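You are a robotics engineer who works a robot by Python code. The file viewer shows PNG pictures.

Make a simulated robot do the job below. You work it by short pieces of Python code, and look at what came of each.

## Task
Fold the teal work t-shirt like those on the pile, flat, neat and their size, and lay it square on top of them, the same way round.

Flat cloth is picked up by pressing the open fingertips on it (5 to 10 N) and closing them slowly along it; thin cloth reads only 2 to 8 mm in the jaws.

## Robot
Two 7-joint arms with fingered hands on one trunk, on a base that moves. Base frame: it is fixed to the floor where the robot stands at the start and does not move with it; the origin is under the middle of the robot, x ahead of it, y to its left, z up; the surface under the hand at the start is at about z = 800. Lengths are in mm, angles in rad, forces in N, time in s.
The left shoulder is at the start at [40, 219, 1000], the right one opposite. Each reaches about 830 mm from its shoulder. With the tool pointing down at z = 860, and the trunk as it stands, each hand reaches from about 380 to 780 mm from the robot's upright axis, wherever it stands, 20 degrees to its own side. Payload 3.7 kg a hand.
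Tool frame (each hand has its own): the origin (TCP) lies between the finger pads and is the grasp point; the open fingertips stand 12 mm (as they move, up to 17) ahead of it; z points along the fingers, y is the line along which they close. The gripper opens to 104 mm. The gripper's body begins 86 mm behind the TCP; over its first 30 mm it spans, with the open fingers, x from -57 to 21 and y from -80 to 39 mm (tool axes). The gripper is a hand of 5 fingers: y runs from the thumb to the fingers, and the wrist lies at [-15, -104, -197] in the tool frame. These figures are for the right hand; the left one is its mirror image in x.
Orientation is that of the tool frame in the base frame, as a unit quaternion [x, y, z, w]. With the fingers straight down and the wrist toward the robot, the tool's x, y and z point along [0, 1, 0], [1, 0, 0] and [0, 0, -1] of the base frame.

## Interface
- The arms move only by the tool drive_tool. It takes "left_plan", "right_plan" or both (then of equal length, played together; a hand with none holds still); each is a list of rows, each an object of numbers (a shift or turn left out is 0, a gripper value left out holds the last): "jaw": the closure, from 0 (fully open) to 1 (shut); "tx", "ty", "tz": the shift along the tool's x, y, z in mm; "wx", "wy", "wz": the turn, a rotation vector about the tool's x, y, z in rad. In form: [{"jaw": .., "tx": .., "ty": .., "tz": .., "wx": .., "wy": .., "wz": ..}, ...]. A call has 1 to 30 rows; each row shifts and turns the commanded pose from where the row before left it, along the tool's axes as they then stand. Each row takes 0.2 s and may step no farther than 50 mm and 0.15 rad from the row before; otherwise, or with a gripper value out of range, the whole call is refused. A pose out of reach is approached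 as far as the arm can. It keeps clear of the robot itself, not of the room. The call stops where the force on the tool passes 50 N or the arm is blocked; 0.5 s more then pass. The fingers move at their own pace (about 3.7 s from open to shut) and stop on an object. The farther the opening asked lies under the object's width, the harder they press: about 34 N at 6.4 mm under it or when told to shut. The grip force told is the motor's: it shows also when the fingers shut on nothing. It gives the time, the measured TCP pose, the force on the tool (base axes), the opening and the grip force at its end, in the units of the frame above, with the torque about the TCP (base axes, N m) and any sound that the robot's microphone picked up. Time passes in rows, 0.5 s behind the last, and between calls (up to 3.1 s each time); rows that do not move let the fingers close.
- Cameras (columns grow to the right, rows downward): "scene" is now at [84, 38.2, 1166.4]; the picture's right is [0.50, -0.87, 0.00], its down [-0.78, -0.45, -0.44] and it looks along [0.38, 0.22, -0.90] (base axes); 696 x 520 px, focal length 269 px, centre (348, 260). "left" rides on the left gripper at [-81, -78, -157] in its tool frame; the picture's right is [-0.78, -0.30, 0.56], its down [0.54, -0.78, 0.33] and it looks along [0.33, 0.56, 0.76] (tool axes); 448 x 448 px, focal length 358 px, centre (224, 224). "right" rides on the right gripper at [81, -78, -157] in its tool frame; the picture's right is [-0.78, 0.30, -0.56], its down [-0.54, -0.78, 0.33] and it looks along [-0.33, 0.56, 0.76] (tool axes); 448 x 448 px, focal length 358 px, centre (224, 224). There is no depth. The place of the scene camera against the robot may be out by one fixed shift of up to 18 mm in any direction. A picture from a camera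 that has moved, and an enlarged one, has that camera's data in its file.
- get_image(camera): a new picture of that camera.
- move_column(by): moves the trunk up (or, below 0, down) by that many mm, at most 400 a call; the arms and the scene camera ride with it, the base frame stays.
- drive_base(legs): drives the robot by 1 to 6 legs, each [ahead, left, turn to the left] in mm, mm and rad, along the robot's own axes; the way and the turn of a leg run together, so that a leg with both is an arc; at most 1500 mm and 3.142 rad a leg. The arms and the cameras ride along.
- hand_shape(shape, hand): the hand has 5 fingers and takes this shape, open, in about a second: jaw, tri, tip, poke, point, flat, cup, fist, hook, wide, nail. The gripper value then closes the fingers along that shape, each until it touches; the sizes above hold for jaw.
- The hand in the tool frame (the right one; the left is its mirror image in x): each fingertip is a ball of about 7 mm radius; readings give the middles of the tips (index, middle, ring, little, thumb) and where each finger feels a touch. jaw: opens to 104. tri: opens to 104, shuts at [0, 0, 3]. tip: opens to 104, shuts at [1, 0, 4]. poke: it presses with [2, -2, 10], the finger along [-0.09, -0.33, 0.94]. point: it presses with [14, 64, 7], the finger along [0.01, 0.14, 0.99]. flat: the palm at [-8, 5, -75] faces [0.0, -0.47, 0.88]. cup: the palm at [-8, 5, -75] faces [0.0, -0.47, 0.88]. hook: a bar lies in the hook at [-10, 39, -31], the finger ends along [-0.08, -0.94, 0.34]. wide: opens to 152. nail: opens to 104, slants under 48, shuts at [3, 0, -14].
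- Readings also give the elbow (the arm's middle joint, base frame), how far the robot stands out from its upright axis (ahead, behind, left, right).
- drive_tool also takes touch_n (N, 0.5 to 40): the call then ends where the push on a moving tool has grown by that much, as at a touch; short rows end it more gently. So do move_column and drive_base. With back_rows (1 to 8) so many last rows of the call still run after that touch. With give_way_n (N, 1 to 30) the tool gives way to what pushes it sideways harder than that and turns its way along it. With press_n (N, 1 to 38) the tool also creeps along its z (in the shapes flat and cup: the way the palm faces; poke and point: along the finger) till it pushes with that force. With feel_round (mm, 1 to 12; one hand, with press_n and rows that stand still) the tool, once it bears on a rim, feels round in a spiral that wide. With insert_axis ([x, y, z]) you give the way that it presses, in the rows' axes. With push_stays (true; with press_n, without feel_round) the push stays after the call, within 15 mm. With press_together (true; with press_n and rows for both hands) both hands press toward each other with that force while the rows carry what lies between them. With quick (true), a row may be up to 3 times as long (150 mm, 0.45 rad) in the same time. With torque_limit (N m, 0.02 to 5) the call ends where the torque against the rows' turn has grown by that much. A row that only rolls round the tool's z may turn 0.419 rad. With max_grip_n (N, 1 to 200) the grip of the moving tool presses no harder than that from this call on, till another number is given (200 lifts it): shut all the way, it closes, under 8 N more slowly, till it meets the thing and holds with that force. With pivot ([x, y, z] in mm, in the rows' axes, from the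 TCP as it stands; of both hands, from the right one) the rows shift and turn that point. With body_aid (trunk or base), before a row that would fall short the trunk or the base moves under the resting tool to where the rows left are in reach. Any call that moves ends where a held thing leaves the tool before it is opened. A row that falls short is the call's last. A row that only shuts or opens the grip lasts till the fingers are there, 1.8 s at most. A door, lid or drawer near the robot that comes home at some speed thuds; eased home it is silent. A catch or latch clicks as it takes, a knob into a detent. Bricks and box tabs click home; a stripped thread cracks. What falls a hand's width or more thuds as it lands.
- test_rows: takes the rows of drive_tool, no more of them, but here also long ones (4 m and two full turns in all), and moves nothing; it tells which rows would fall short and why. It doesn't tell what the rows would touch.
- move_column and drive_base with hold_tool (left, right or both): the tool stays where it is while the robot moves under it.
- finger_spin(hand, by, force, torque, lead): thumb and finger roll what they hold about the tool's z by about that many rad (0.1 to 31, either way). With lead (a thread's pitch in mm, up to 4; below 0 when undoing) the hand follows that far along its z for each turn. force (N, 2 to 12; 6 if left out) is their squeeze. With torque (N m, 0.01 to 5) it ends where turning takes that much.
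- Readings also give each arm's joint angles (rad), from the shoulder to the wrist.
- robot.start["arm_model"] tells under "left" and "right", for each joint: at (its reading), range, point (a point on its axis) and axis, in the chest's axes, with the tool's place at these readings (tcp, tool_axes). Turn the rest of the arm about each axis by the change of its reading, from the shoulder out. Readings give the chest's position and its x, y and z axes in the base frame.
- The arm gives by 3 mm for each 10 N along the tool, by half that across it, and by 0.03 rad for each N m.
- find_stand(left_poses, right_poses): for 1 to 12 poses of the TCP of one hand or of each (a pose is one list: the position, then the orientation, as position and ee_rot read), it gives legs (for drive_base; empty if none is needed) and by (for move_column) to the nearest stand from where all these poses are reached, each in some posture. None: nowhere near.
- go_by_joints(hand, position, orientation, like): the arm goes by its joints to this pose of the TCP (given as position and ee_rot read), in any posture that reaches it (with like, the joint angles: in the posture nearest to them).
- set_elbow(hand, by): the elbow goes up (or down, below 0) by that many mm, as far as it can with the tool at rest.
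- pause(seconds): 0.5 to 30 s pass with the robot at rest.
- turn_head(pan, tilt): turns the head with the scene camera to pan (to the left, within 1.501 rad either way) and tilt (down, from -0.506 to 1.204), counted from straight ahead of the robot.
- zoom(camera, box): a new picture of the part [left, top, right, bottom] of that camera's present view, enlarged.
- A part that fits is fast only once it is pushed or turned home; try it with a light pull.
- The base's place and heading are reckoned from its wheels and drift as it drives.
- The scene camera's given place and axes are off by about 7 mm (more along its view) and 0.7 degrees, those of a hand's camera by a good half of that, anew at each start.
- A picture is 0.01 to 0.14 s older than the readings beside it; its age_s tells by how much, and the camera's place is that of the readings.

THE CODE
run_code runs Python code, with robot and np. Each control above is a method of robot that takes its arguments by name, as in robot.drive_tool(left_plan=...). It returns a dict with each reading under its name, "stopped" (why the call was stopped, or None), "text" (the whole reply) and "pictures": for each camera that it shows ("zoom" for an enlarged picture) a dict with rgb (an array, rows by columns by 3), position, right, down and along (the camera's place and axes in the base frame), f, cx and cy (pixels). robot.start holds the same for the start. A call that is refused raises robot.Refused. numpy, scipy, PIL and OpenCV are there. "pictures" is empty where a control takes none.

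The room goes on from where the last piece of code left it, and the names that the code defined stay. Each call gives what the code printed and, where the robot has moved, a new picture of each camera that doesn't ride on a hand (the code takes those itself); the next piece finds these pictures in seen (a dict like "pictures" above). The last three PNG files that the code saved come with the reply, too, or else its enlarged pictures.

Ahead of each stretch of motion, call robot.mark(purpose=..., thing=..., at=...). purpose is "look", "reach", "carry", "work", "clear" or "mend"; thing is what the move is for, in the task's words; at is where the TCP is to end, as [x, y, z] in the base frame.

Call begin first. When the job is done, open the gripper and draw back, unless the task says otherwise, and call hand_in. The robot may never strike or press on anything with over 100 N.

Request:
begin()

```text
The code runs in /workdir/runs/start0.
time: 0.0
left_position: [309.5, 293.8, 1108.0]
left_ee_rot: [0.707, 0.707, 0.002, 0.002]
left_wrist_force: [0.0, 0.0, 0.0]
left_torque: [0.0, 0.0, 0.0]
left_grip_width: 103.7
left_gripper_force: 0.0
left_shape: jaw
left_fingertips: [[-5.5, 58.3, 2.8], [10.8, 59.3, 3.8], [28.4, 60.3, -0.6], [42.8, 56.7, -19.6], [-0.7, -58.5, 1.8]]
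left_joint angles: [0.283, 2.133, 0.592, 2.026, 2.105, -1.478, 0.696]
left_elbow: [6.0, 482.0, 1176.0]
right_position: [426.3, 4.3, 1053.8]
right_ee_rot: [0.709, 0.705, -0.003, 0.0]
right_wrist_force: [0.0, 0.0, 0.0]
right_torque: [0.0, 0.0, 0.0]
right_grip_width: 103.7
right_gripper_force: 0.0
right_shape: jaw
right_fingertips: [[5.5, 58.2, 3.0], [-11.5, 58.8, 4.6], [-27.6, 58.3, 0.0], [-43.6, 56.8, -18.9], [-0.1, -59.7, 2.5]]
right_joint angles: [2.103, 0.284, -1.332, 1.707, -1.649, 1.796, -1.74]
right_elbow: [305.1, -290.0, 1161.8]
trunk travel left (down, up): [-237.0, 234.0]
robot x, y, heading: [4.1, 0.2, 0.001]
stands out: [500.0, 420.0, 560.0, 350.0]
chest position: [0.4, 1.4, 999.5]
chest axes: [[1.0, 0.0, -0.0002], [0.0, 1.0, -0.0014], [0.0002, 0.0014, 1.0]]
head pan, tilt: [0.52, 1.115]
at 0 s; pictures: scene
```

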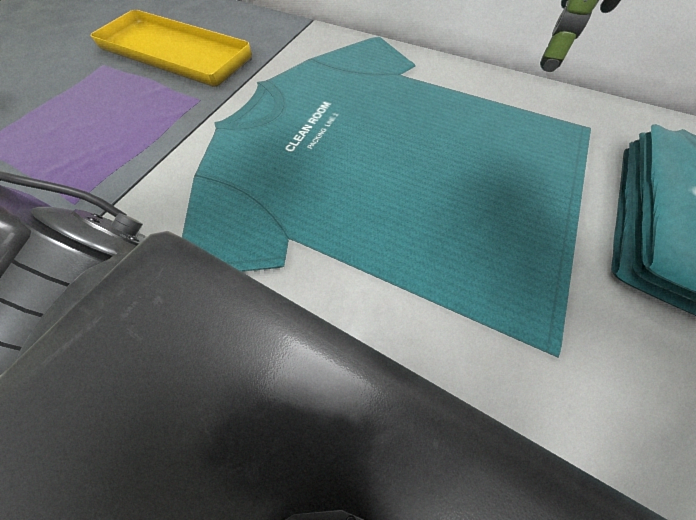

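```python
from PIL import Image
print({k:v for k,v in robot.start.items() if k not in ('pictures','text')})
for k,v in robot.start['pictures'].items():
    print(k,{a:b for a,b in v.items() if a!='rgb'})
r=robot.get_image(camera='left'); Image.fromarray(r['pictures']['left']['rgb']).save('l.png')
print({a:b for a,b in r['pictures']['left'].items() if a!='rgb'})
r=robot.get_image(camera='right'); Image.fromarray(r['pictures']['right']['rgb']).save('r.png')
print({a:b for a,b in r['pictures']['right'].items() if a!='rgb'})
```

```text
{'stopped': None, 'time': 0.0, 'left_position': [309.5, 293.8, 1108.0], 'left_ee_rot': [0.707, 0.707, 0.002, 0.002], 'left_wrist_force': [0.0, 0.0, 0.0], 'left_torque': [0.0, 0.0, 0.0], 'left_grip_width': 103.7, 'left_gripper_force': 0.0, 'left_shape': 'jaw', 'left_fingertips': [[-5.5, 58.3, 2.8], [10.8, 59.3, 3.8], [28.4, 60.3, -0.6], [42.8, 56.7, -19.6], [-0.7, -58.5, 1.8]], 'left_joint angles': [0.283, 2.133, 0.592, 2.026, 2.105, -1.478, 0.696], 'left_elbow': [6.0, 482.0, 1176.0], 'right_position': [426.3, 4.3, 1053.8], 'right_ee_rot': [0.709, 0.705, -0.003, 0.0], 'right_wrist_force': [0.0, 0.0, 0.0], 'right_torque': [0.0, 0.0, 0.0], 'right_grip_width': 103.7, 'right_gripper_force': 0.0, 'right_shape': 'jaw', 'right_fingertips': [[5.5, 58.2, 3.0], [-11.5, 58.8, 4.6], [-27.6, 58.3, 0.0], [-43.6, 56.8, -18.9], [-0.1, -59.7, 2.5]], 'right_joint angles': [2.103, 0.284, -1.332, 1.707, -1.649, 1.796, -1.74], 'right_elbow': [305.1, -290.0, 1161.8], 'trunk travel left (down, up)': [-237.0, 234.0], 'robot x, y, heading': [4.1, 0.2, 0.001], 'stands out': [500.0, 420.0, 560.0, 350.0], 'chest position': [0.4, 1.4, 999.5], 'chest axes': [[1.0, 0.0, -0.0002], [0.0, 1.0, -0.0014], [0.0002, 0.0014, 1.0]], 'head pan, tilt': [0.52, 1.115], 'arm_model': {'left':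 {'at': [0.28257, 2.13244, 0.59167, 2.0272, 2.10469, -1.47794, 0.69639], 'range': [[-1.15192, 2.96706], [-0.40143, 2.56563], [-2.56563, 2.56563], [0.03491, 2.51327], [-2.86234, 2.86234], [-2.00713, 2.00713], [-3.00197, 3.00197]], 'point': [[39.8, 149.2, 0.8], [39.8, 217.7, 0.9], [25.6, 298.2, 49.7], [6.0, 480.0, 177.2], [71.2, 432.6, 228.8], [203.2, 305.1, 306.2], [236.6, 305.2, 262.5]], 'axis': [[0.0, -1.0, -0.0014], [0.9603, -0.0004, 0.2791], [0.1486, -0.8456, -0.5126], [0.7317, 0.4428, -0.5183], [-0.6627, 0.6402, -0.3886], [-0.5099, -0.7657, -0.392], [-0.6076, -0.002, 0.7942]], 'slides': [False, False, False, False, False, False, False], 'tcp': [309.1, 290.6, 109.7], 'tool_axes': [[0.0006, 1.0, 0.003], [1.0, -0.0006, 0.0073], [0.0073, 0.0029, -1.0]]}, 'right': {'at': [2.10277, 0.28466, -1.33204, 1.70606, -1.65003, 1.79525, -1.73922], 'range': [[-1.15192, 2.96706], [-0.40143, 2.56563], [-2.56563, 2.56563], [0.03491, 2.51327], [-2.86234, 2.86234], [-2.00713, 2.00713], [-3.00197, 3.00197]], 'point': [[39.8, -152.0, 0.4], [39.8, -220.6, 0.3], [118.5, -247.4, 46.6], [304.4, -291.2, 161.5], [321.4, -204.2, 197.8], [321.9, -12.8, 252.5], [354.8, -13.0, 208.5]], 'axis': [[0.0, -1.0, -0.0014], [0.5075, 0.0012, -0.8617], [0.827, -0.2816, 0.4867], [-0.5503, -0.2281, 0.8032], [0.0026, 0.9615, 0.2748], [-0.7888, 0.1709, -0.5905], [0.5987, -0.0042, -0.801]], 'slides': [False, False, False, False, False, False, False], 'tcp': [425.6, 1.4, 54.9], 'tool_axes': [[0.0051, 1.0, -0.0015], [1.0, -0.0051, -0.0039], [-0.0039, -0.0014, -1.0]]}}}
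scene {'position': array([  84. ,   38.2, 1166.4]), 'right': array([ 0.4971, -0.8677,  0.0011]), 'down': array([-0.7793, -0.447 , -0.4391]), 'along': array([ 0.3815,  0.2174, -0.8984]), 'f': 269.1, 'cx': 348.0, 'cy': 260.0, 'age_s': 0.043}
right {'position': array([ 348.5,   87.5, 1211.4]), 'right': array([ 0.295 , -0.775 ,  0.5588]), 'down': array([-0.7814, -0.5323, -0.3257]), 'along': array([ 0.5499, -0.3406, -0.7627]), 'f': 358.4, 'cx': 224.0, 'cy': 224.0, 'age_s': 0.022}
left {'position': array([ 230.3,  212.6, 1265.1]), 'right': array([-0.2933, -0.7762, -0.5582]), 'down': array([-0.7745,  0.5351, -0.3372]), 'along': array([ 0.5605,  0.3335, -0.758 ]), 'f': 358.4, 'cx': 224.0, 'cy': 224.0, 'age_s': 0.04}
{'position': array([ 230.3,  212.6, 1265.1]), 'right': array([-0.2933, -0.7762, -0.5582]), 'down': array([-0.7745,  0.5351, -0.3372]), 'along': array([ 0.5605,  0.3335, -0.758 ]), 'f': 358.4, 'cx': 224.0, 'cy': 224.0, 'age_s': 0.04}
{'position': array([ 348.5,   87.5, 1211.4]), 'right': array([ 0.295 , -0.775 ,  0.5588]), 'down': array([-0.7814, -0.5323, -0.3257]), 'along': array([ 0.5499, -0.3406, -0.7627]), 'f': 358.4, 'cx': 224.0, 'cy': 224.0, 'age_s': 0.022}
at 0 s; pictures: l.png, r.png
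```

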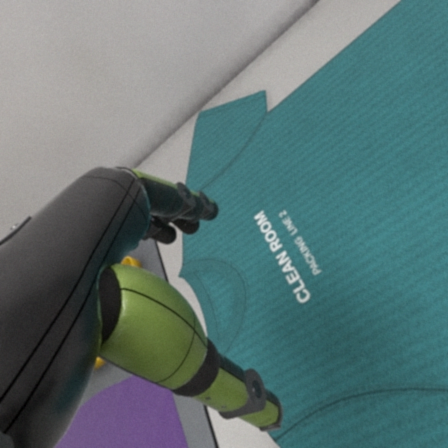

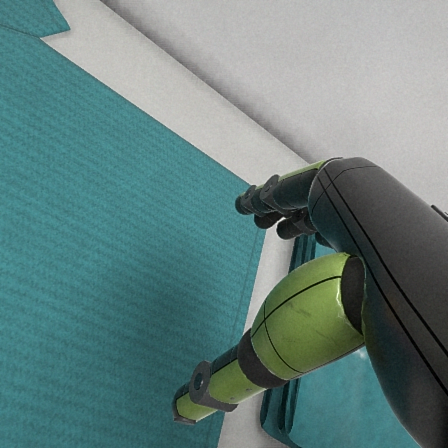

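```python
S0=robot.get_image(camera='scene')['pictures']['scene']
L0=robot.get_image(camera='left')['pictures']['left']
R0=robot.get_image(camera='right')['pictures']['right']
Image.fromarray(S0['rgb']).resize((1392,1040),Image.LANCZOS).save('s0.png')
robot.mark(purpose='look',thing='pile of folded t-shirts',at=[426,4,1054])
r=robot.turn_head(pan=-0.35,tilt=1.0)
print(r['text'])
```

```text
time: 1.6
left_position: [309.4, 293.6, 1108.0]
left_ee_rot: [0.707, 0.707, 0.002, 0.003]
left_wrist_force: [-0.1, -0.1, 0.0]
left_torque: [0.02, -0.01, 0.01]
left_grip_width: 103.7
left_gripper_force: 0.1
left_shape: jaw
left_fingertips: [[-5.5, 58.3, 2.8], [10.8, 59.3, 3.8], [28.4, 60.3, -0.6], [42.8, 56.7, -19.6], [-0.7, -58.5, 1.8]]
left_joint angles: [0.283, 2.133, 0.592, 2.026, 2.105, -1.478, 0.696]
left_elbow: [6.0, 482.0, 1176.0]
right_position: [426.1, 4.0, 1054.2]
right_ee_rot: [0.709, 0.705, -0.004, 0.0]
right_wrist_force: [0.0, 0.0, 0.0]
right_torque: [-0.01, 0.0, 0.0]
right_grip_width: 103.7
right_gripper_force: 0.1
right_shape: jaw
right_fingertips: [[5.5, 58.2, 3.0], [-11.5, 58.8, 4.6], [-27.6, 58.3, 0.0], [-43.6, 56.8, -18.9], [-0.1, -59.7, 2.5]]
right_joint angles: [2.103, 0.284, -1.332, 1.705, -1.649, 1.796, -1.74]
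right_elbow: [305.1, -290.0, 1161.8]
trunk travel left (down, up): [-237.0, 234.0]
robot x, y, heading: [4.1, 0.2, 0.001]
stands out: [500.0, 420.0, 560.0, 350.0]
chest position: [0.4, 1.4, 999.5]
chest axes: [[1.0, 0.0, -0.0002], [0.0, 1.0, -0.0014], [0.0002, 0.0014, 1.0]]
head pan, tilt: [-0.351, 1.002]
at 2 s; pictures: scene, s0.png
```

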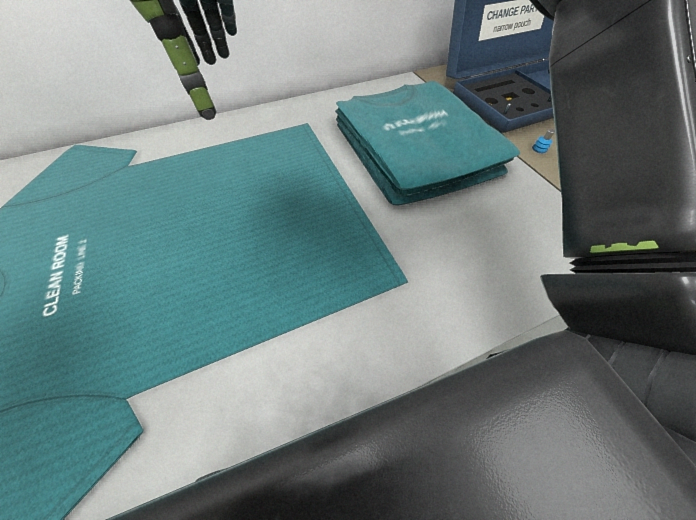

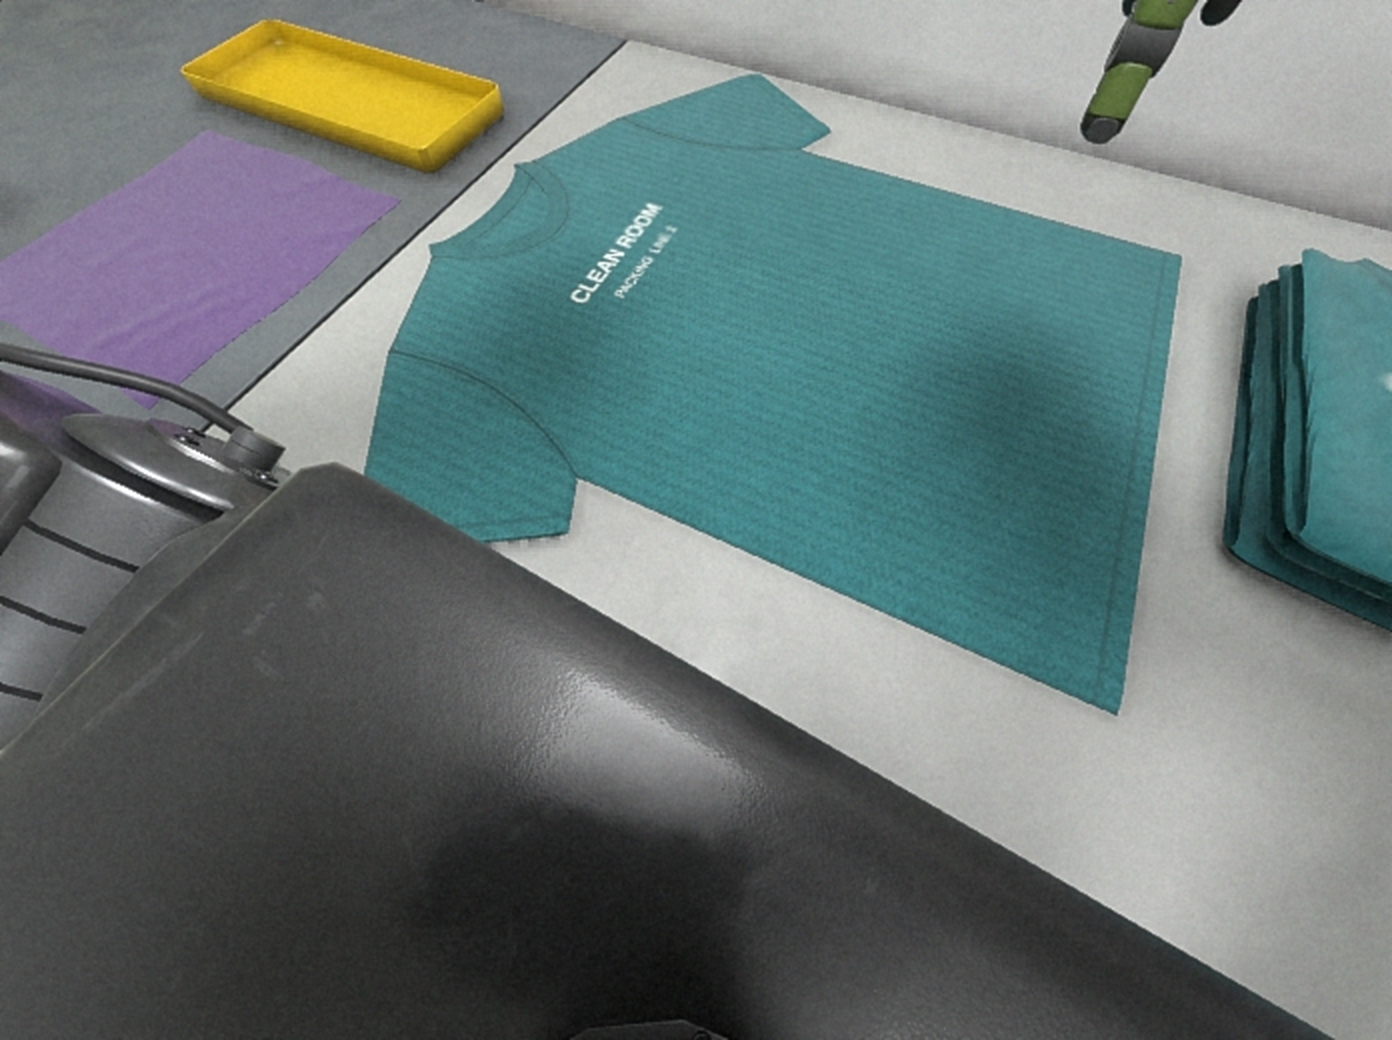

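```python
import cv2
S1=seen['scene']
def ray(P,u,v):
    return P['along']+P['right']*(u-P['cx'])/P['f']+P['down']*(v-P['cy'])/P['f']
def hit(P,u,v,z=800):
    d=ray(P,u,v); t=(z-P['position'][2])/d[2]; return P['position']+t*d
def proj(P,X):
    d=np.asarray(X,float)-P['position']
    a=d@P['along']
    return P['cx']+P['f']*(d@P['right'])/a, P['cy']+P['f']*(d@P['down'])/a
def topdown(P,z=800,xr=(100,900),yr=(-650,750),s=1.0,grid=True):
    # up = +x, left = +y
    W=int((yr[1]-yr[0])*s);H=int((xr[1]-xr[0])*s)
    yy=yr[1]-np.arange(W)/s; xx=xr[1]-np.arange(H)/s
    X,Y=np.meshgrid(xx,yy,indexing='ij')
    pts=np.stack([X,Y,np.full_like(X,z)],-1)
    u,v=proj(P,pts)
    a=(pts-P['position'])@P['along']
    u=np.where(a>1,u,-10)
    im=cv2.remap(P['rgb'],(u-0.5).astype(np.float32),(v-0.5).astype(np.float32),cv2.INTER_CUBIC)
    if grid:
        im=im.copy()
        for x in range(int(np.ceil(xr[0]/100))*100,xr[1]+1,100):
            r=int((xr[1]-x)*s); 
            cv2.putText(im,str(x),(2,r-2),0,0.4,(255,0,0),1)
            for y in range(int(np.ceil(yr[0]/100))*100,yr[1]+1,100):
                c=int((yr[1]-y)*s); cv2.drawMarker(im,(c,r),(255,0,0),cv2.MARKER_CROSS,9,1)
        for y in range(int(np.ceil(yr[0]/100))*100,yr[1]+1,100):
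            c=int((yr[1]-y)*s); cv2.putText(im,str(y),(c+2,12),0,0.4,(255,0,0),1)
    return im
def save(im,n): Image.fromarray(im).save(n)
save(topdown(S0),'t0.png'); save(topdown(S1),'t1.png')
z=robot.zoom(camera='scene',box=[320,60,540,225]); Z1=z['pictures']['zoom']; save(Z1['rgb'],'z.png'); print({a:b for a,b in Z1.items() if a!='rgb'},Z1['rgb'].shape)
```

```text
{'position': array([  98.8,  -27.1, 1175.4]), 'right': array([-0.3432, -0.9393,  0.0014]), 'down': array([-0.791 ,  0.2882, -0.5396]), 'along': array([ 0.5065, -0.1863, -0.8419]), 'f': 848.1, 'cx': 89.6, 'cy': 630.3, 'age_s': 0.016} (520, 696, 3)
at 2 s; pictures: t0.png, t1.png, z.png
```

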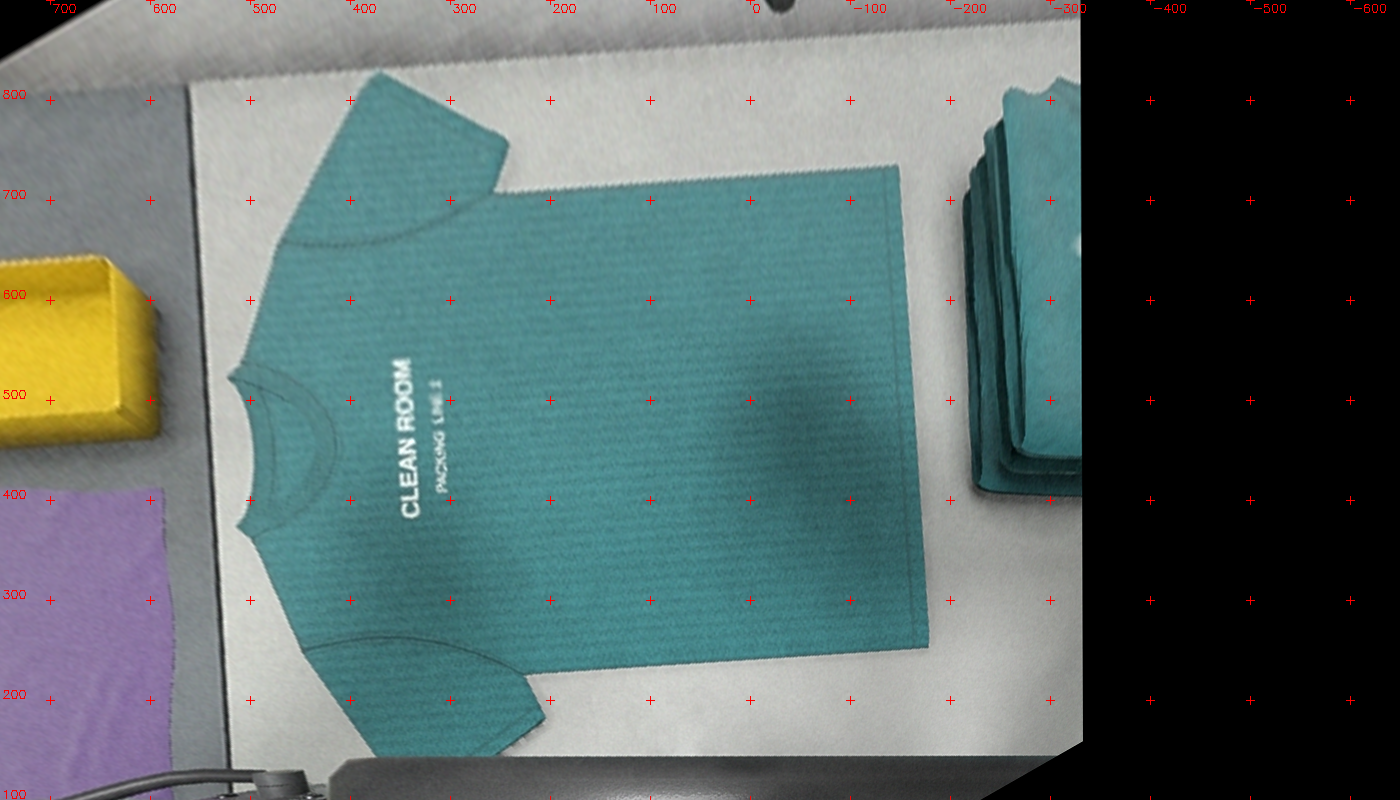

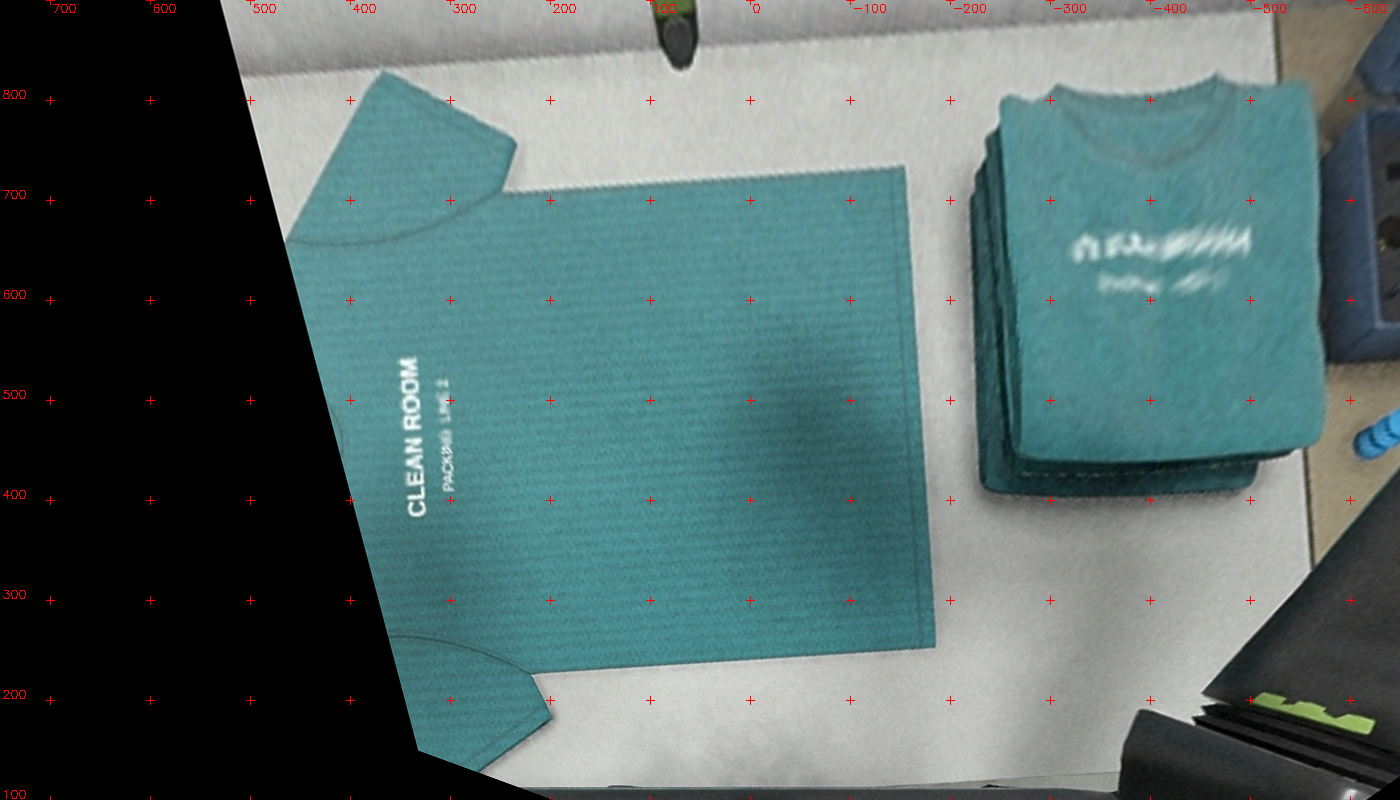

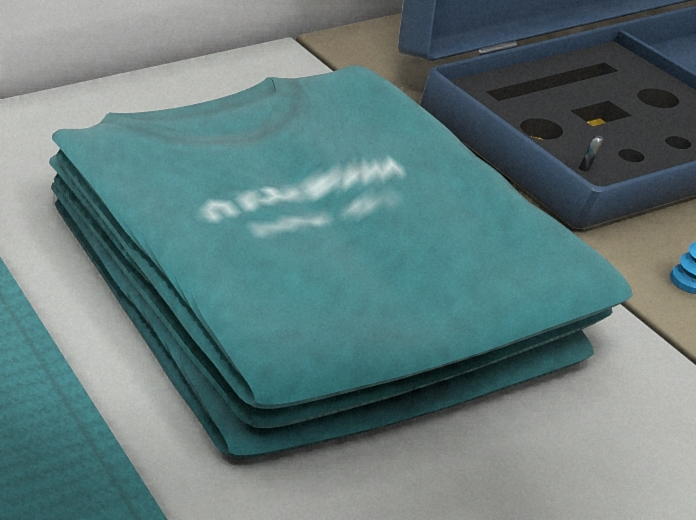

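```python
a=topdown(L0,xr=(150,900),yr=(0,650)); b=topdown(R0,xr=(150,900),yr=(-500,350))
save(np.hstack([a,b]),'t2.png')
z=robot.zoom(camera='scene',box=[325,90,441,215]); Z2=z['pictures']['zoom']; 
z=robot.zoom(camera='scene',box=[375,135,530,215]); Z3=z['pictures']['zoom']; 
save(Z2['rgb'],'z2.png'); save(Z3['rgb'],'z3.png')
```

```text
at 2 s; pictures: t2.png, z2.png, z3.png
```

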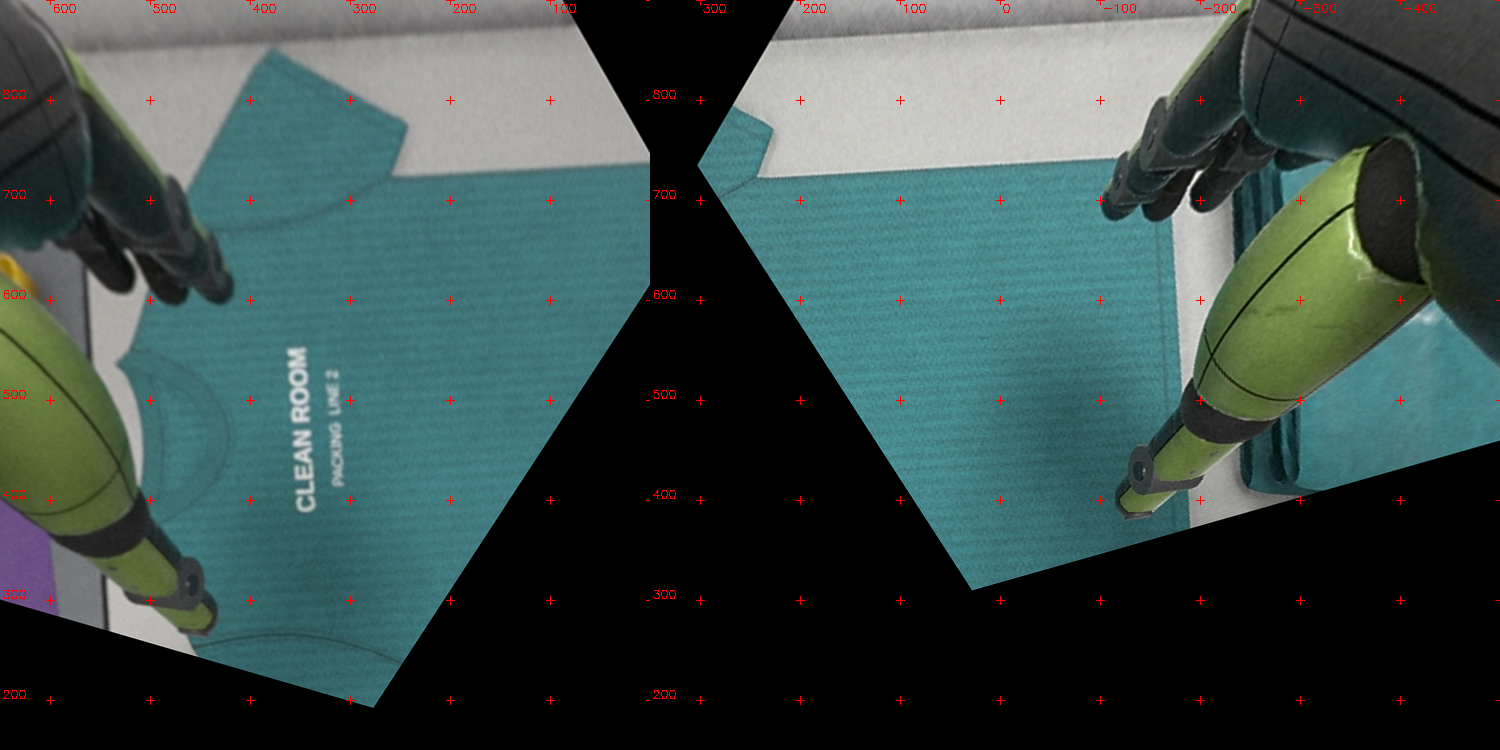

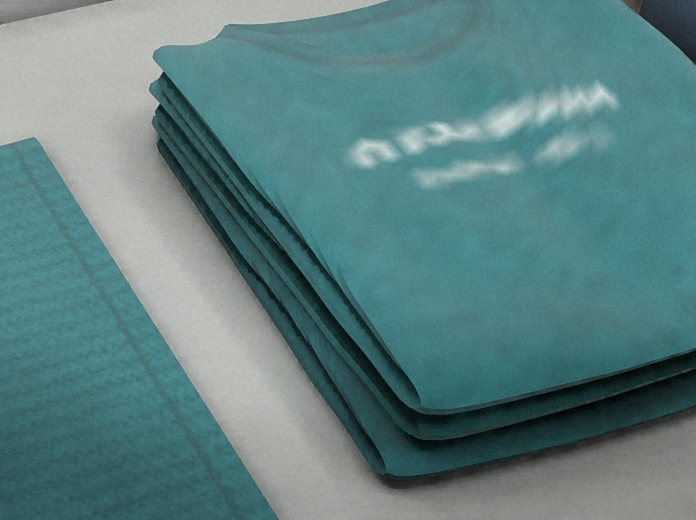

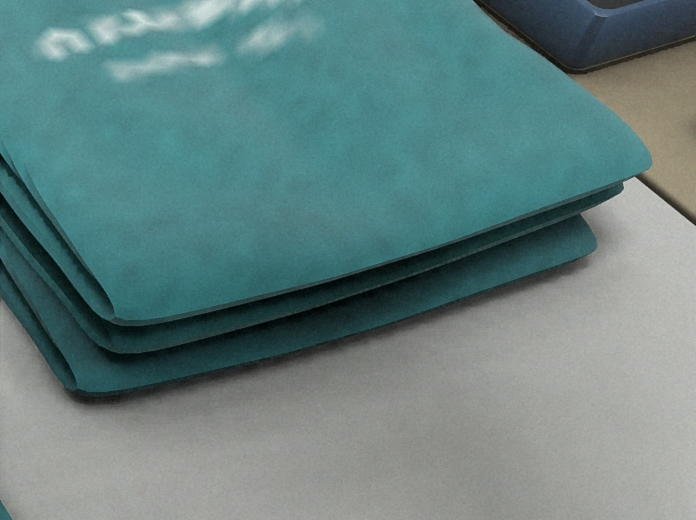

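```python
from scipy.optimize import least_squares
from scipy.spatial.transform import Rotation as Rot
obs={'S0':dict(ftip=(829,370),fund=(756,241),fpit=(707,255),fhem=(735,-148),nhem=(253,-179),npit=(225,224),nund=(183,204),fneck=(522,522),nneck=(374,514),nsh=(249,447),fsh=(658,471),C=(382,339),M=(541,348)),
'S1':dict(ftip=(830,367),fund=(756,233),fpit=(708,247),fhem=(734,-154),nhem=(253,-186),npit=(226,218),nund=(183,198),C=(383,333),M=(542,342)),
'L0':dict(ftip=(851,379),fund=(775,241),fpit=(723,257),fneck=(536,534),nsh=(253,456),C=(387,343),M=(553,353)),
'R0':dict(fund=(771,227),fpit=(722,242),fhem=(745,-168))}
cams=dict(S0=S0,S1=S1,L0=L0,R0=R0)
names=list(obs['S0'].keys())
def corr(P,dp,dr,shift=np.zeros(3)):
    A=np.stack([P['right'],P['down'],P['along']],1)
    B=A@Rot.from_rotvec(dr).as_matrix()
    Q=dict(P); Q['position']=P['position']+A@dp+shift; Q['right'],Q['down'],Q['along']=B.T
    return Q
def unpack(p):
    return dict(sh=p[0:3],sp=p[3:6],sr=p[6:9],lp=p[9:12],lr=p[12:15],rp=p[15:18],rr=p[18:21],z=p[21],pts=p[22:].reshape(-1,2))
def res(p):
    u=unpack(p); r=[]
    r+=list(u['sh']/9)+list(u['sp']/np.array([4,4,6]))+list(u['sr']/0.008)+list(u['lp']/3.5)+list(u['lr']/0.007)+list(u['rp']/3.5)+list(u['rr']/0.007)+[(u['z']-801)/5]
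    for c,o in obs.items():
        Q=corr(cams[c],u['sp'],u['sr'],u['sh']) if c[0]=='S' else corr(cams[c],u['lp'],u['lr']) if c[0]=='L' else corr(cams[c],u['rp'],u['rr'])
        for n,xy in o.items():
            px=proj(cams[c],[*xy,800]); h=hit(Q,*px,z=u['z'])
            r+=list((h[:2]-u['pts'][names.index(n)])/1.5)
    return np.array(r)
p0=np.zeros(22+2*len(names)); p0[21]=801; p0[22:]=np.array([obs['S0'][n] for n in names]).ravel()
sol=least_squares(res,p0,x_scale='jac'); U=unpack(sol.x)
np.set_printoptions(precision=3,suppress=True,linewidth=150)
print(sol.cost,{k:v for k,v in U.items() if k!='pts'})
PT={n:U['pts'][i] for i,n in enumerate(names)}
for n in names: print(n,PT[n].round(1))
def cs(P): return corr(P,U['sp'],U['sr'],U['sh'])
print('width',np.linalg.norm(PT['fhem']-PT['nhem']),np.linalg.norm(PT['fpit']-PT['npit']))
# pile
Q=cs(Z1)
for zz in (830,840,850,860):
    c=[hit(Q,*px,z=zz)[:2] for px in [(52,133),(255,407),(633,297),(360,66),(108,114),(272,78),(200,213),(405,170)]]
    print(zz,np.round(c[:4]).tolist(),'w',np.linalg.norm(c[1]-c[2]).round(),np.linalg.norm(c[0]-c[3]).round(),'l',np.linalg.norm(c[0]-c[1]).round(),np.linalg.norm(c[2]-c[3]).round(),'neck',np.linalg.norm(c[4]-c[5]).round(),'print',np.linalg.norm(c[6]-c[7]).round())
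print('shirt neck',np.linalg.norm(PT['fneck']-PT['nneck']),'print',np.linalg.norm(PT['C']-PT['M']))
print('bottom',[hit(Q,*px,z=808)[:2].round() for px in [(54,200),(228,457),(594,353)]])
```

```text
7.102936690168377 {'sh': array([ 1.787, -5.316,  3.658]), 'sp': array([-0.012,  3.772, -6.255]), 'sr': array([0.003, 0.001, 0.005]), 'lp': array([ 1.783, -1.247,  0.297]), 'lr': array([0.003, 0.006, 0.   ]), 'rp': array([-1.541, -1.277, -2.589]), 'rr': array([ 0.005, -0.004, -0.002]), 'z': np.float64(798.3831592637707)}
ftip [851.4 371.7]
fund [774.6 235.4]
fpit [724.2 250.4]
fhem [ 748.7 -163.3]
nhem [ 253.1 -192.8]
npit [227.2 221. ]
nund [183.4 200.6]
fneck [536.  527.9]
nneck [382.4 519.9]
nsh [253.5 451.2]
fsh [675.6 474.7]
C [388.8 338.6]
M [553.5 347.7]
width 496.51918941241706 497.86839392596966
830 [[760.0, -244.0], [422.0, -256.0], [429.0, -537.0], [772.0, -531.0]] w 281.0 286.0 l 338.0 343.0 neck 153.0 print 170.0
840 [[741.0, -238.0], [413.0, -250.0], [419.0, -523.0], [752.0, -516.0]] w 273.0 278.0 l 328.0 333.0 neck 148.0 print 165.0
850 [[722.0, -232.0], [403.0, -243.0], [410.0, -509.0], [733.0, -502.0]] w 265.0 270.0 l 319.0 323.0 neck 144.0 print 160.0
860 [[703.0, -226.0], [394.0, -237.0], [400.0, -494.0], [714.0, -488.0]] w 257.0 262.0 l 309.0 314.0 neck 140.0 print 155.0
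shirt neck 153.8113962303919 print 164.92187305099654
bottom [array([ 706., -227.]), array([ 409., -236.]), array([ 410., -505.])]
at 2 s; pictures: none, as the robot has not moved
```

```python
AM=robot.start['arm_model']
def fk(h,q):
    m=AM[h]; R=np.eye(3); t=np.zeros(3); pts=[];axs=[]
    for i in range(7):
        p=np.array(m['point'][i]); a=np.array(m['axis'][i]); a=a/np.linalg.norm(a)
        pts.append(R@p+t); axs.append(R@a)
        Ri=Rot.from_rotvec(a*(q[i]-m['at'][i])).as_matrix()
        t=t+R@(p-Ri@p); R=R@Ri
    return R@np.array(m['tcp'])+t, R@np.array(m['tool_axes']).T, np.array(pts)
from scipy.linalg import polar
def ik(h,p,Rm,q0,w=0.5):
    rg=np.array(AM[h]['range']); q0=np.clip(q0,rg[:,0]+0.031,rg[:,1]-0.031)
    def f(q):
        P,R,_=fk(h,q)
        mid=(q-rg.mean(1))/(rg[:,1]-rg[:,0])*2
        return np.r_[P-p,200*Rot.from_matrix(polar(R)[0]@Rm.T).as_rotvec(),w*(q-q0),1.0*mid**5]
    s=least_squares(f,q0,bounds=(rg[:,0]+0.03,rg[:,1]-0.03))
    return s.x,np.linalg.norm(s.fun[:6]),np.minimum(s.x-rg[:,0],rg[:,1]-s.x).min()
RD=np.array([[0,1,0],[1,0,0],[0,0,-1.]]).T
def ori(yaw=0,tilt=0,roll=0):
    # yaw about base z; tilt>0: fingers point away from the wrist side (forward); roll about forward axis
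    return Rot.from_euler('z',yaw).as_matrix()@Rot.from_euler('x',roll).as_matrix()@Rot.from_euler('y',-tilt).as_matrix()@RD
for h in ('left','right'):
    for q in ([0,0,0,0,0,0,0],AM[h]['at']):
        P,R,pts=fk(h,q); print(h,P.round(),pts[3].round(),pts[5].round())
for dz in (0,100,180):
  for d in (490,520):
    print('dz',dz,'d',d)
    for h,sg in (('left',1),('right',-1)):
        q=np.array(AM[h]['at']); out=[]
        for a,z,t in [(-140,810,0),(-60,950,0),(110,1060,0),(-20,930,.3),(-120,815,.5),(140,900,0),(140,810,0),(60,950,0),(-110,1060,0),(20,930,0),(120,815,-.3)]:
            q,e,m=ik(h,np.array([d+a,sg*313,z-1000-dz]),ori(0,t),q); out.append((round(e),round(m,2)))
        print(h,[(int(a),float(b)) for a,b in out],q.round(2),fk(h,q)[2][3].round())
```

```text
left [   5.  204. -830.] [  60.  218. -316.] [  40.  219. -609.]
left [309. 291. 110.] [  6. 480. 177.] [203. 305. 306.]
right [   5. -204. -830.] [  60. -220. -317.] [  40. -220. -610.]
right [426.   1.  55.] [ 304. -291.  162.] [322. -13. 252.]
dz 0 d 490
left [(2, 0.03), (0, 0.42), (0, 0.12), (0, 0.29), (35, 0.03), (0, 0.33), (0, 0.54), (0, 0.36), (0, 0.21), (0, 0.64), (0, 0.68)] [ 1.61  0.73 -1.53  1.1   1.44 -1.33  0.38] [289. 415.  12.]
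right [(3, 0.03), (0, 0.41), (0, 0.26), (0, 0.28), (36, 0.03), (0, 0.39), (0, 0.48), (0, 0.51), (0, 0.3), (0, 0.59), (0, 0.25)] [ 1.7   0.73 -1.69  1.1  -1.6   1.26 -2.75] [ 289. -416.   29.]
dz 0 d 520
left [(0, 0.12), (0, 0.5), (0, 0.05), (0, 0.39), (17, 0.03), (0, 0.09), (0, 0.03), (0, 0.25), (0, 0.52), (0, 0.35), (21, 0.03)] [-1.12  2.54  0.74  1.1   2.06 -0.88  0.31] [288. 387. 104.]
right [(0, 0.11), (0, 0.52), (0, 0.17), (0, 0.39), (18, 0.03), (0, 0.3), (0, 0.39), (0, 0.45), (0, 0.35), (0, 0.55), (0, 0.14)] [ 1.67  0.61 -1.66  0.87 -1.58  1.26 -2.87] [ 311. -385.   25.]
dz 100 d 490
left [(0, 0.09), (0, 0.3), (0, 0.2), (0, 0.24), (0, 0.06), (0, 0.06), (18, 0.03), (0, 0.29), (0, 0.28), (0, 0.41), (31, 0.03)] [-1.12  2.54  0.48  1.32  2.05 -0.54  0.44] [287. 391. 101.]
right [(0, 0.08), (0, 0.3), (0, 0.39), (0, 0.24), (42, 0.03), (0, 0.51), (0, 0.59), (0, 0.62), (0, 0.27), (0, 0.59), (0, 0.27)] [ 1.5   0.71 -1.67  1.08 -1.69  1.09 -2.73] [ 292. -413.  -20.]
dz 100 d 520
left [(0, 0.18), (0, 0.41), (0, 0.44), (0, 0.35), (0, 0.13), (0, 0.8), (0, 0.98), (0, 0.65), (0, 0.37), (0, 0.72), (0, 0.79)] [ 1.34  0.58 -1.28  0.84  1.24 -1.22  0.25] [309. 376. -57.]
right [(0, 0.17), (0, 0.41), (0, 0.32), (0, 0.34), (47, 0.03), (0, 0.41), (0, 0.46), (0, 0.56), (0, 0.37), (0, 0.65), (0, 0.14)] [ 1.48  0.59 -1.64  0.85 -1.64  1.1  -2.86] [ 313. -381.  -26.]
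dz 180 d 490
left [(0, 0.23), (0, 0.29), (0, 0.45), (0, 0.29), (0, 0.28), (0, 0.84), (0, 1.05), (0, 0.71), (0, 0.16), (0, 0.6), (0, 0.82)] [ 1.06  0.6  -1.02  0.96  1.   -1.19  0.27] [ 281.  384. -122.]
right [(0, 0.03), (0, 0.29), (0, 0.44), (0, 0.13), (3, 0.03), (0, 0.26), (0, 0.44), (0, 0.62), (0, 0.15), (0, 0.6), (0, 0.23)] [ 1.3   0.66 -1.56  0.97 -1.79  0.99 -2.77] [ 294. -398.  -71.]
dz 180 d 520
left [(0, 0.31), (0, 0.4), (0, 0.49), (0, 0.4), (0, 0.33), (0, 0.71), (0, 0.77), (0, 0.51), (0, 0.25), (0, 0.72), (0, 0.65)] [ 1.09  0.44 -0.83  0.69  0.88 -1.19  0.1 ] [ 306.  340. -123.]
right [(0, 0.1), (0, 0.4), (0, 0.39), (0, 0.18), (3, 0.03), (0, 0.2), (0, 0.34), (0, 0.59), (0, 0.25), (0, 0.7), (0, 0.07)] [ 1.31  0.52 -1.55  0.69 -1.71  0.99 -2.93] [ 316. -360.  -74.]
at 2 s; pictures: none, as the robot has not moved
```

```python
ST={}
def upd(r,show=True):
    ST.update({k:v for k,v in r.items() if k not in('pictures','text')})
    if show:
        print('t',r.get('time'),'stopped',r.get('stopped'),'base',r.get('robot x, y, heading'),'chest z',r['chest position'][2])
        for h in('left','right'):
            e=(Rot.from_quat(r[h+'_ee_rot']).as_matrix()@RD.T); e=Rot.from_matrix(e).as_euler('ZXY')
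            print(' ',h,r[h+'_position'],'yaw/roll/tilt',np.round([e[0],e[1],-e[2]],3),'F',r[h+'_wrist_force'],'w',r[h+'_grip_width'],'g',r[h+'_gripper_force'],'q',r[h+'_joint angles'])
        ex={k:v for k,v in r.items() if k not in robot.start and k!='pictures'}
        if ex: print('  extra',ex)
    return r
robot.mark(purpose='reach',thing='teal t-shirt, near fold line',at=[325,460,900])
r=upd(robot.drive_base(legs=[[-38,126,0.0595]]))
r=upd(robot.move_column(by=130))
r=upd(robot.turn_head(pan=0.0,tilt=1.1))
print(r['stands out'])
```

```text
t 3.5 stopped None base [-40.5, 124.1, 0.058] chest z 999.7
  left [248.8, 436.0, 1108.2] yaw/roll/tilt [0.061 0.001 0.007] F [0.1, -0.3, 0.1] w 103.7 g 0.1 q [0.283, 2.133, 0.592, 2.026, 2.107, -1.478, 0.698]
  right [383.0, 154.1, 1054.2] yaw/roll/tilt [ 0.057 -0.006 -0.003] F [0.2, -0.5, 0.2] w 103.7 g 0.1 q [2.103, 0.286, -1.332, 1.707, -1.649, 1.796, -1.74]
t 5.7 stopped None base [-40.5, 124.0, 0.058] chest z 1129.2
  left [250.1, 436.9, 1236.9] yaw/roll/tilt [ 0.061 -0.002  0.007] F [-0.1, -0.1, -0.2] w 103.7 g 0.0 q [0.284, 2.133, 0.59, 2.028, 2.105, -1.477, 0.698]
  right [383.8, 154.4, 1182.8] yaw/roll/tilt [ 0.057 -0.005 -0.006] F [-0.1, 0.1, 0.4] w 103.7 g 0.1 q [2.103, 0.286, -1.333, 1.709, -1.649, 1.794, -1.74]
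t 6.9 stopped None base [-40.5, 124.0, 0.058] chest z 1129.3
  left [249.9, 436.7, 1237.3] yaw/roll/tilt [ 0.061 -0.002  0.007] F [-0.1, -0.1, -0.1] w 103.7 g 0.1 q [0.284, 2.133, 0.59, 2.028, 2.107, -1.477, 0.696]
  right [383.6, 154.4, 1183.5] yaw/roll/tilt [ 0.057 -0.005 -0.006] F [-0.3, -0.1, 0.2] w 103.7 g 0.0 q [2.105, 0.286, -1.333, 1.707, -1.649, 1.796, -1.74]
[500.0, 360.0, 560.0, 350.0]
at 7 s; pictures: scene
```

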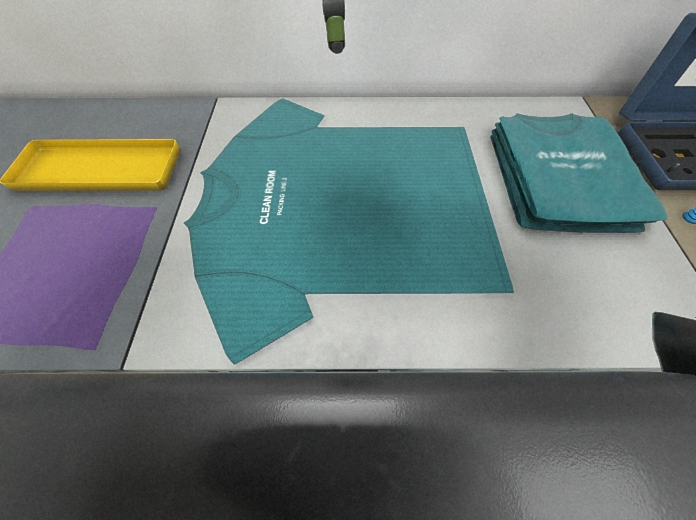

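```python
S2=seen['scene']
z=robot.zoom(camera='scene',box=[170,85,370,235]); Za=z['pictures']['zoom']
z=robot.zoom(camera='scene',box=[170,220,370,370]); Zb=z['pictures']['zoom']
z=robot.zoom(camera='scene',box=[420,100,690,302]); Zc=z['pictures']['zoom']
save(topdown(cs(S2),z=799,xr=(50,950),yr=(-650,650)),'t0.png')
save(topdown(cs(Za),z=799,xr=(350,900),yr=(100,600),s=2),'t1.png')
save(topdown(cs(Zb),z=799,xr=(50,550),yr=(100,600),s=2),'t2.png')
```

```text
at 7 s; pictures: t0.png, t1.png, t2.png
```

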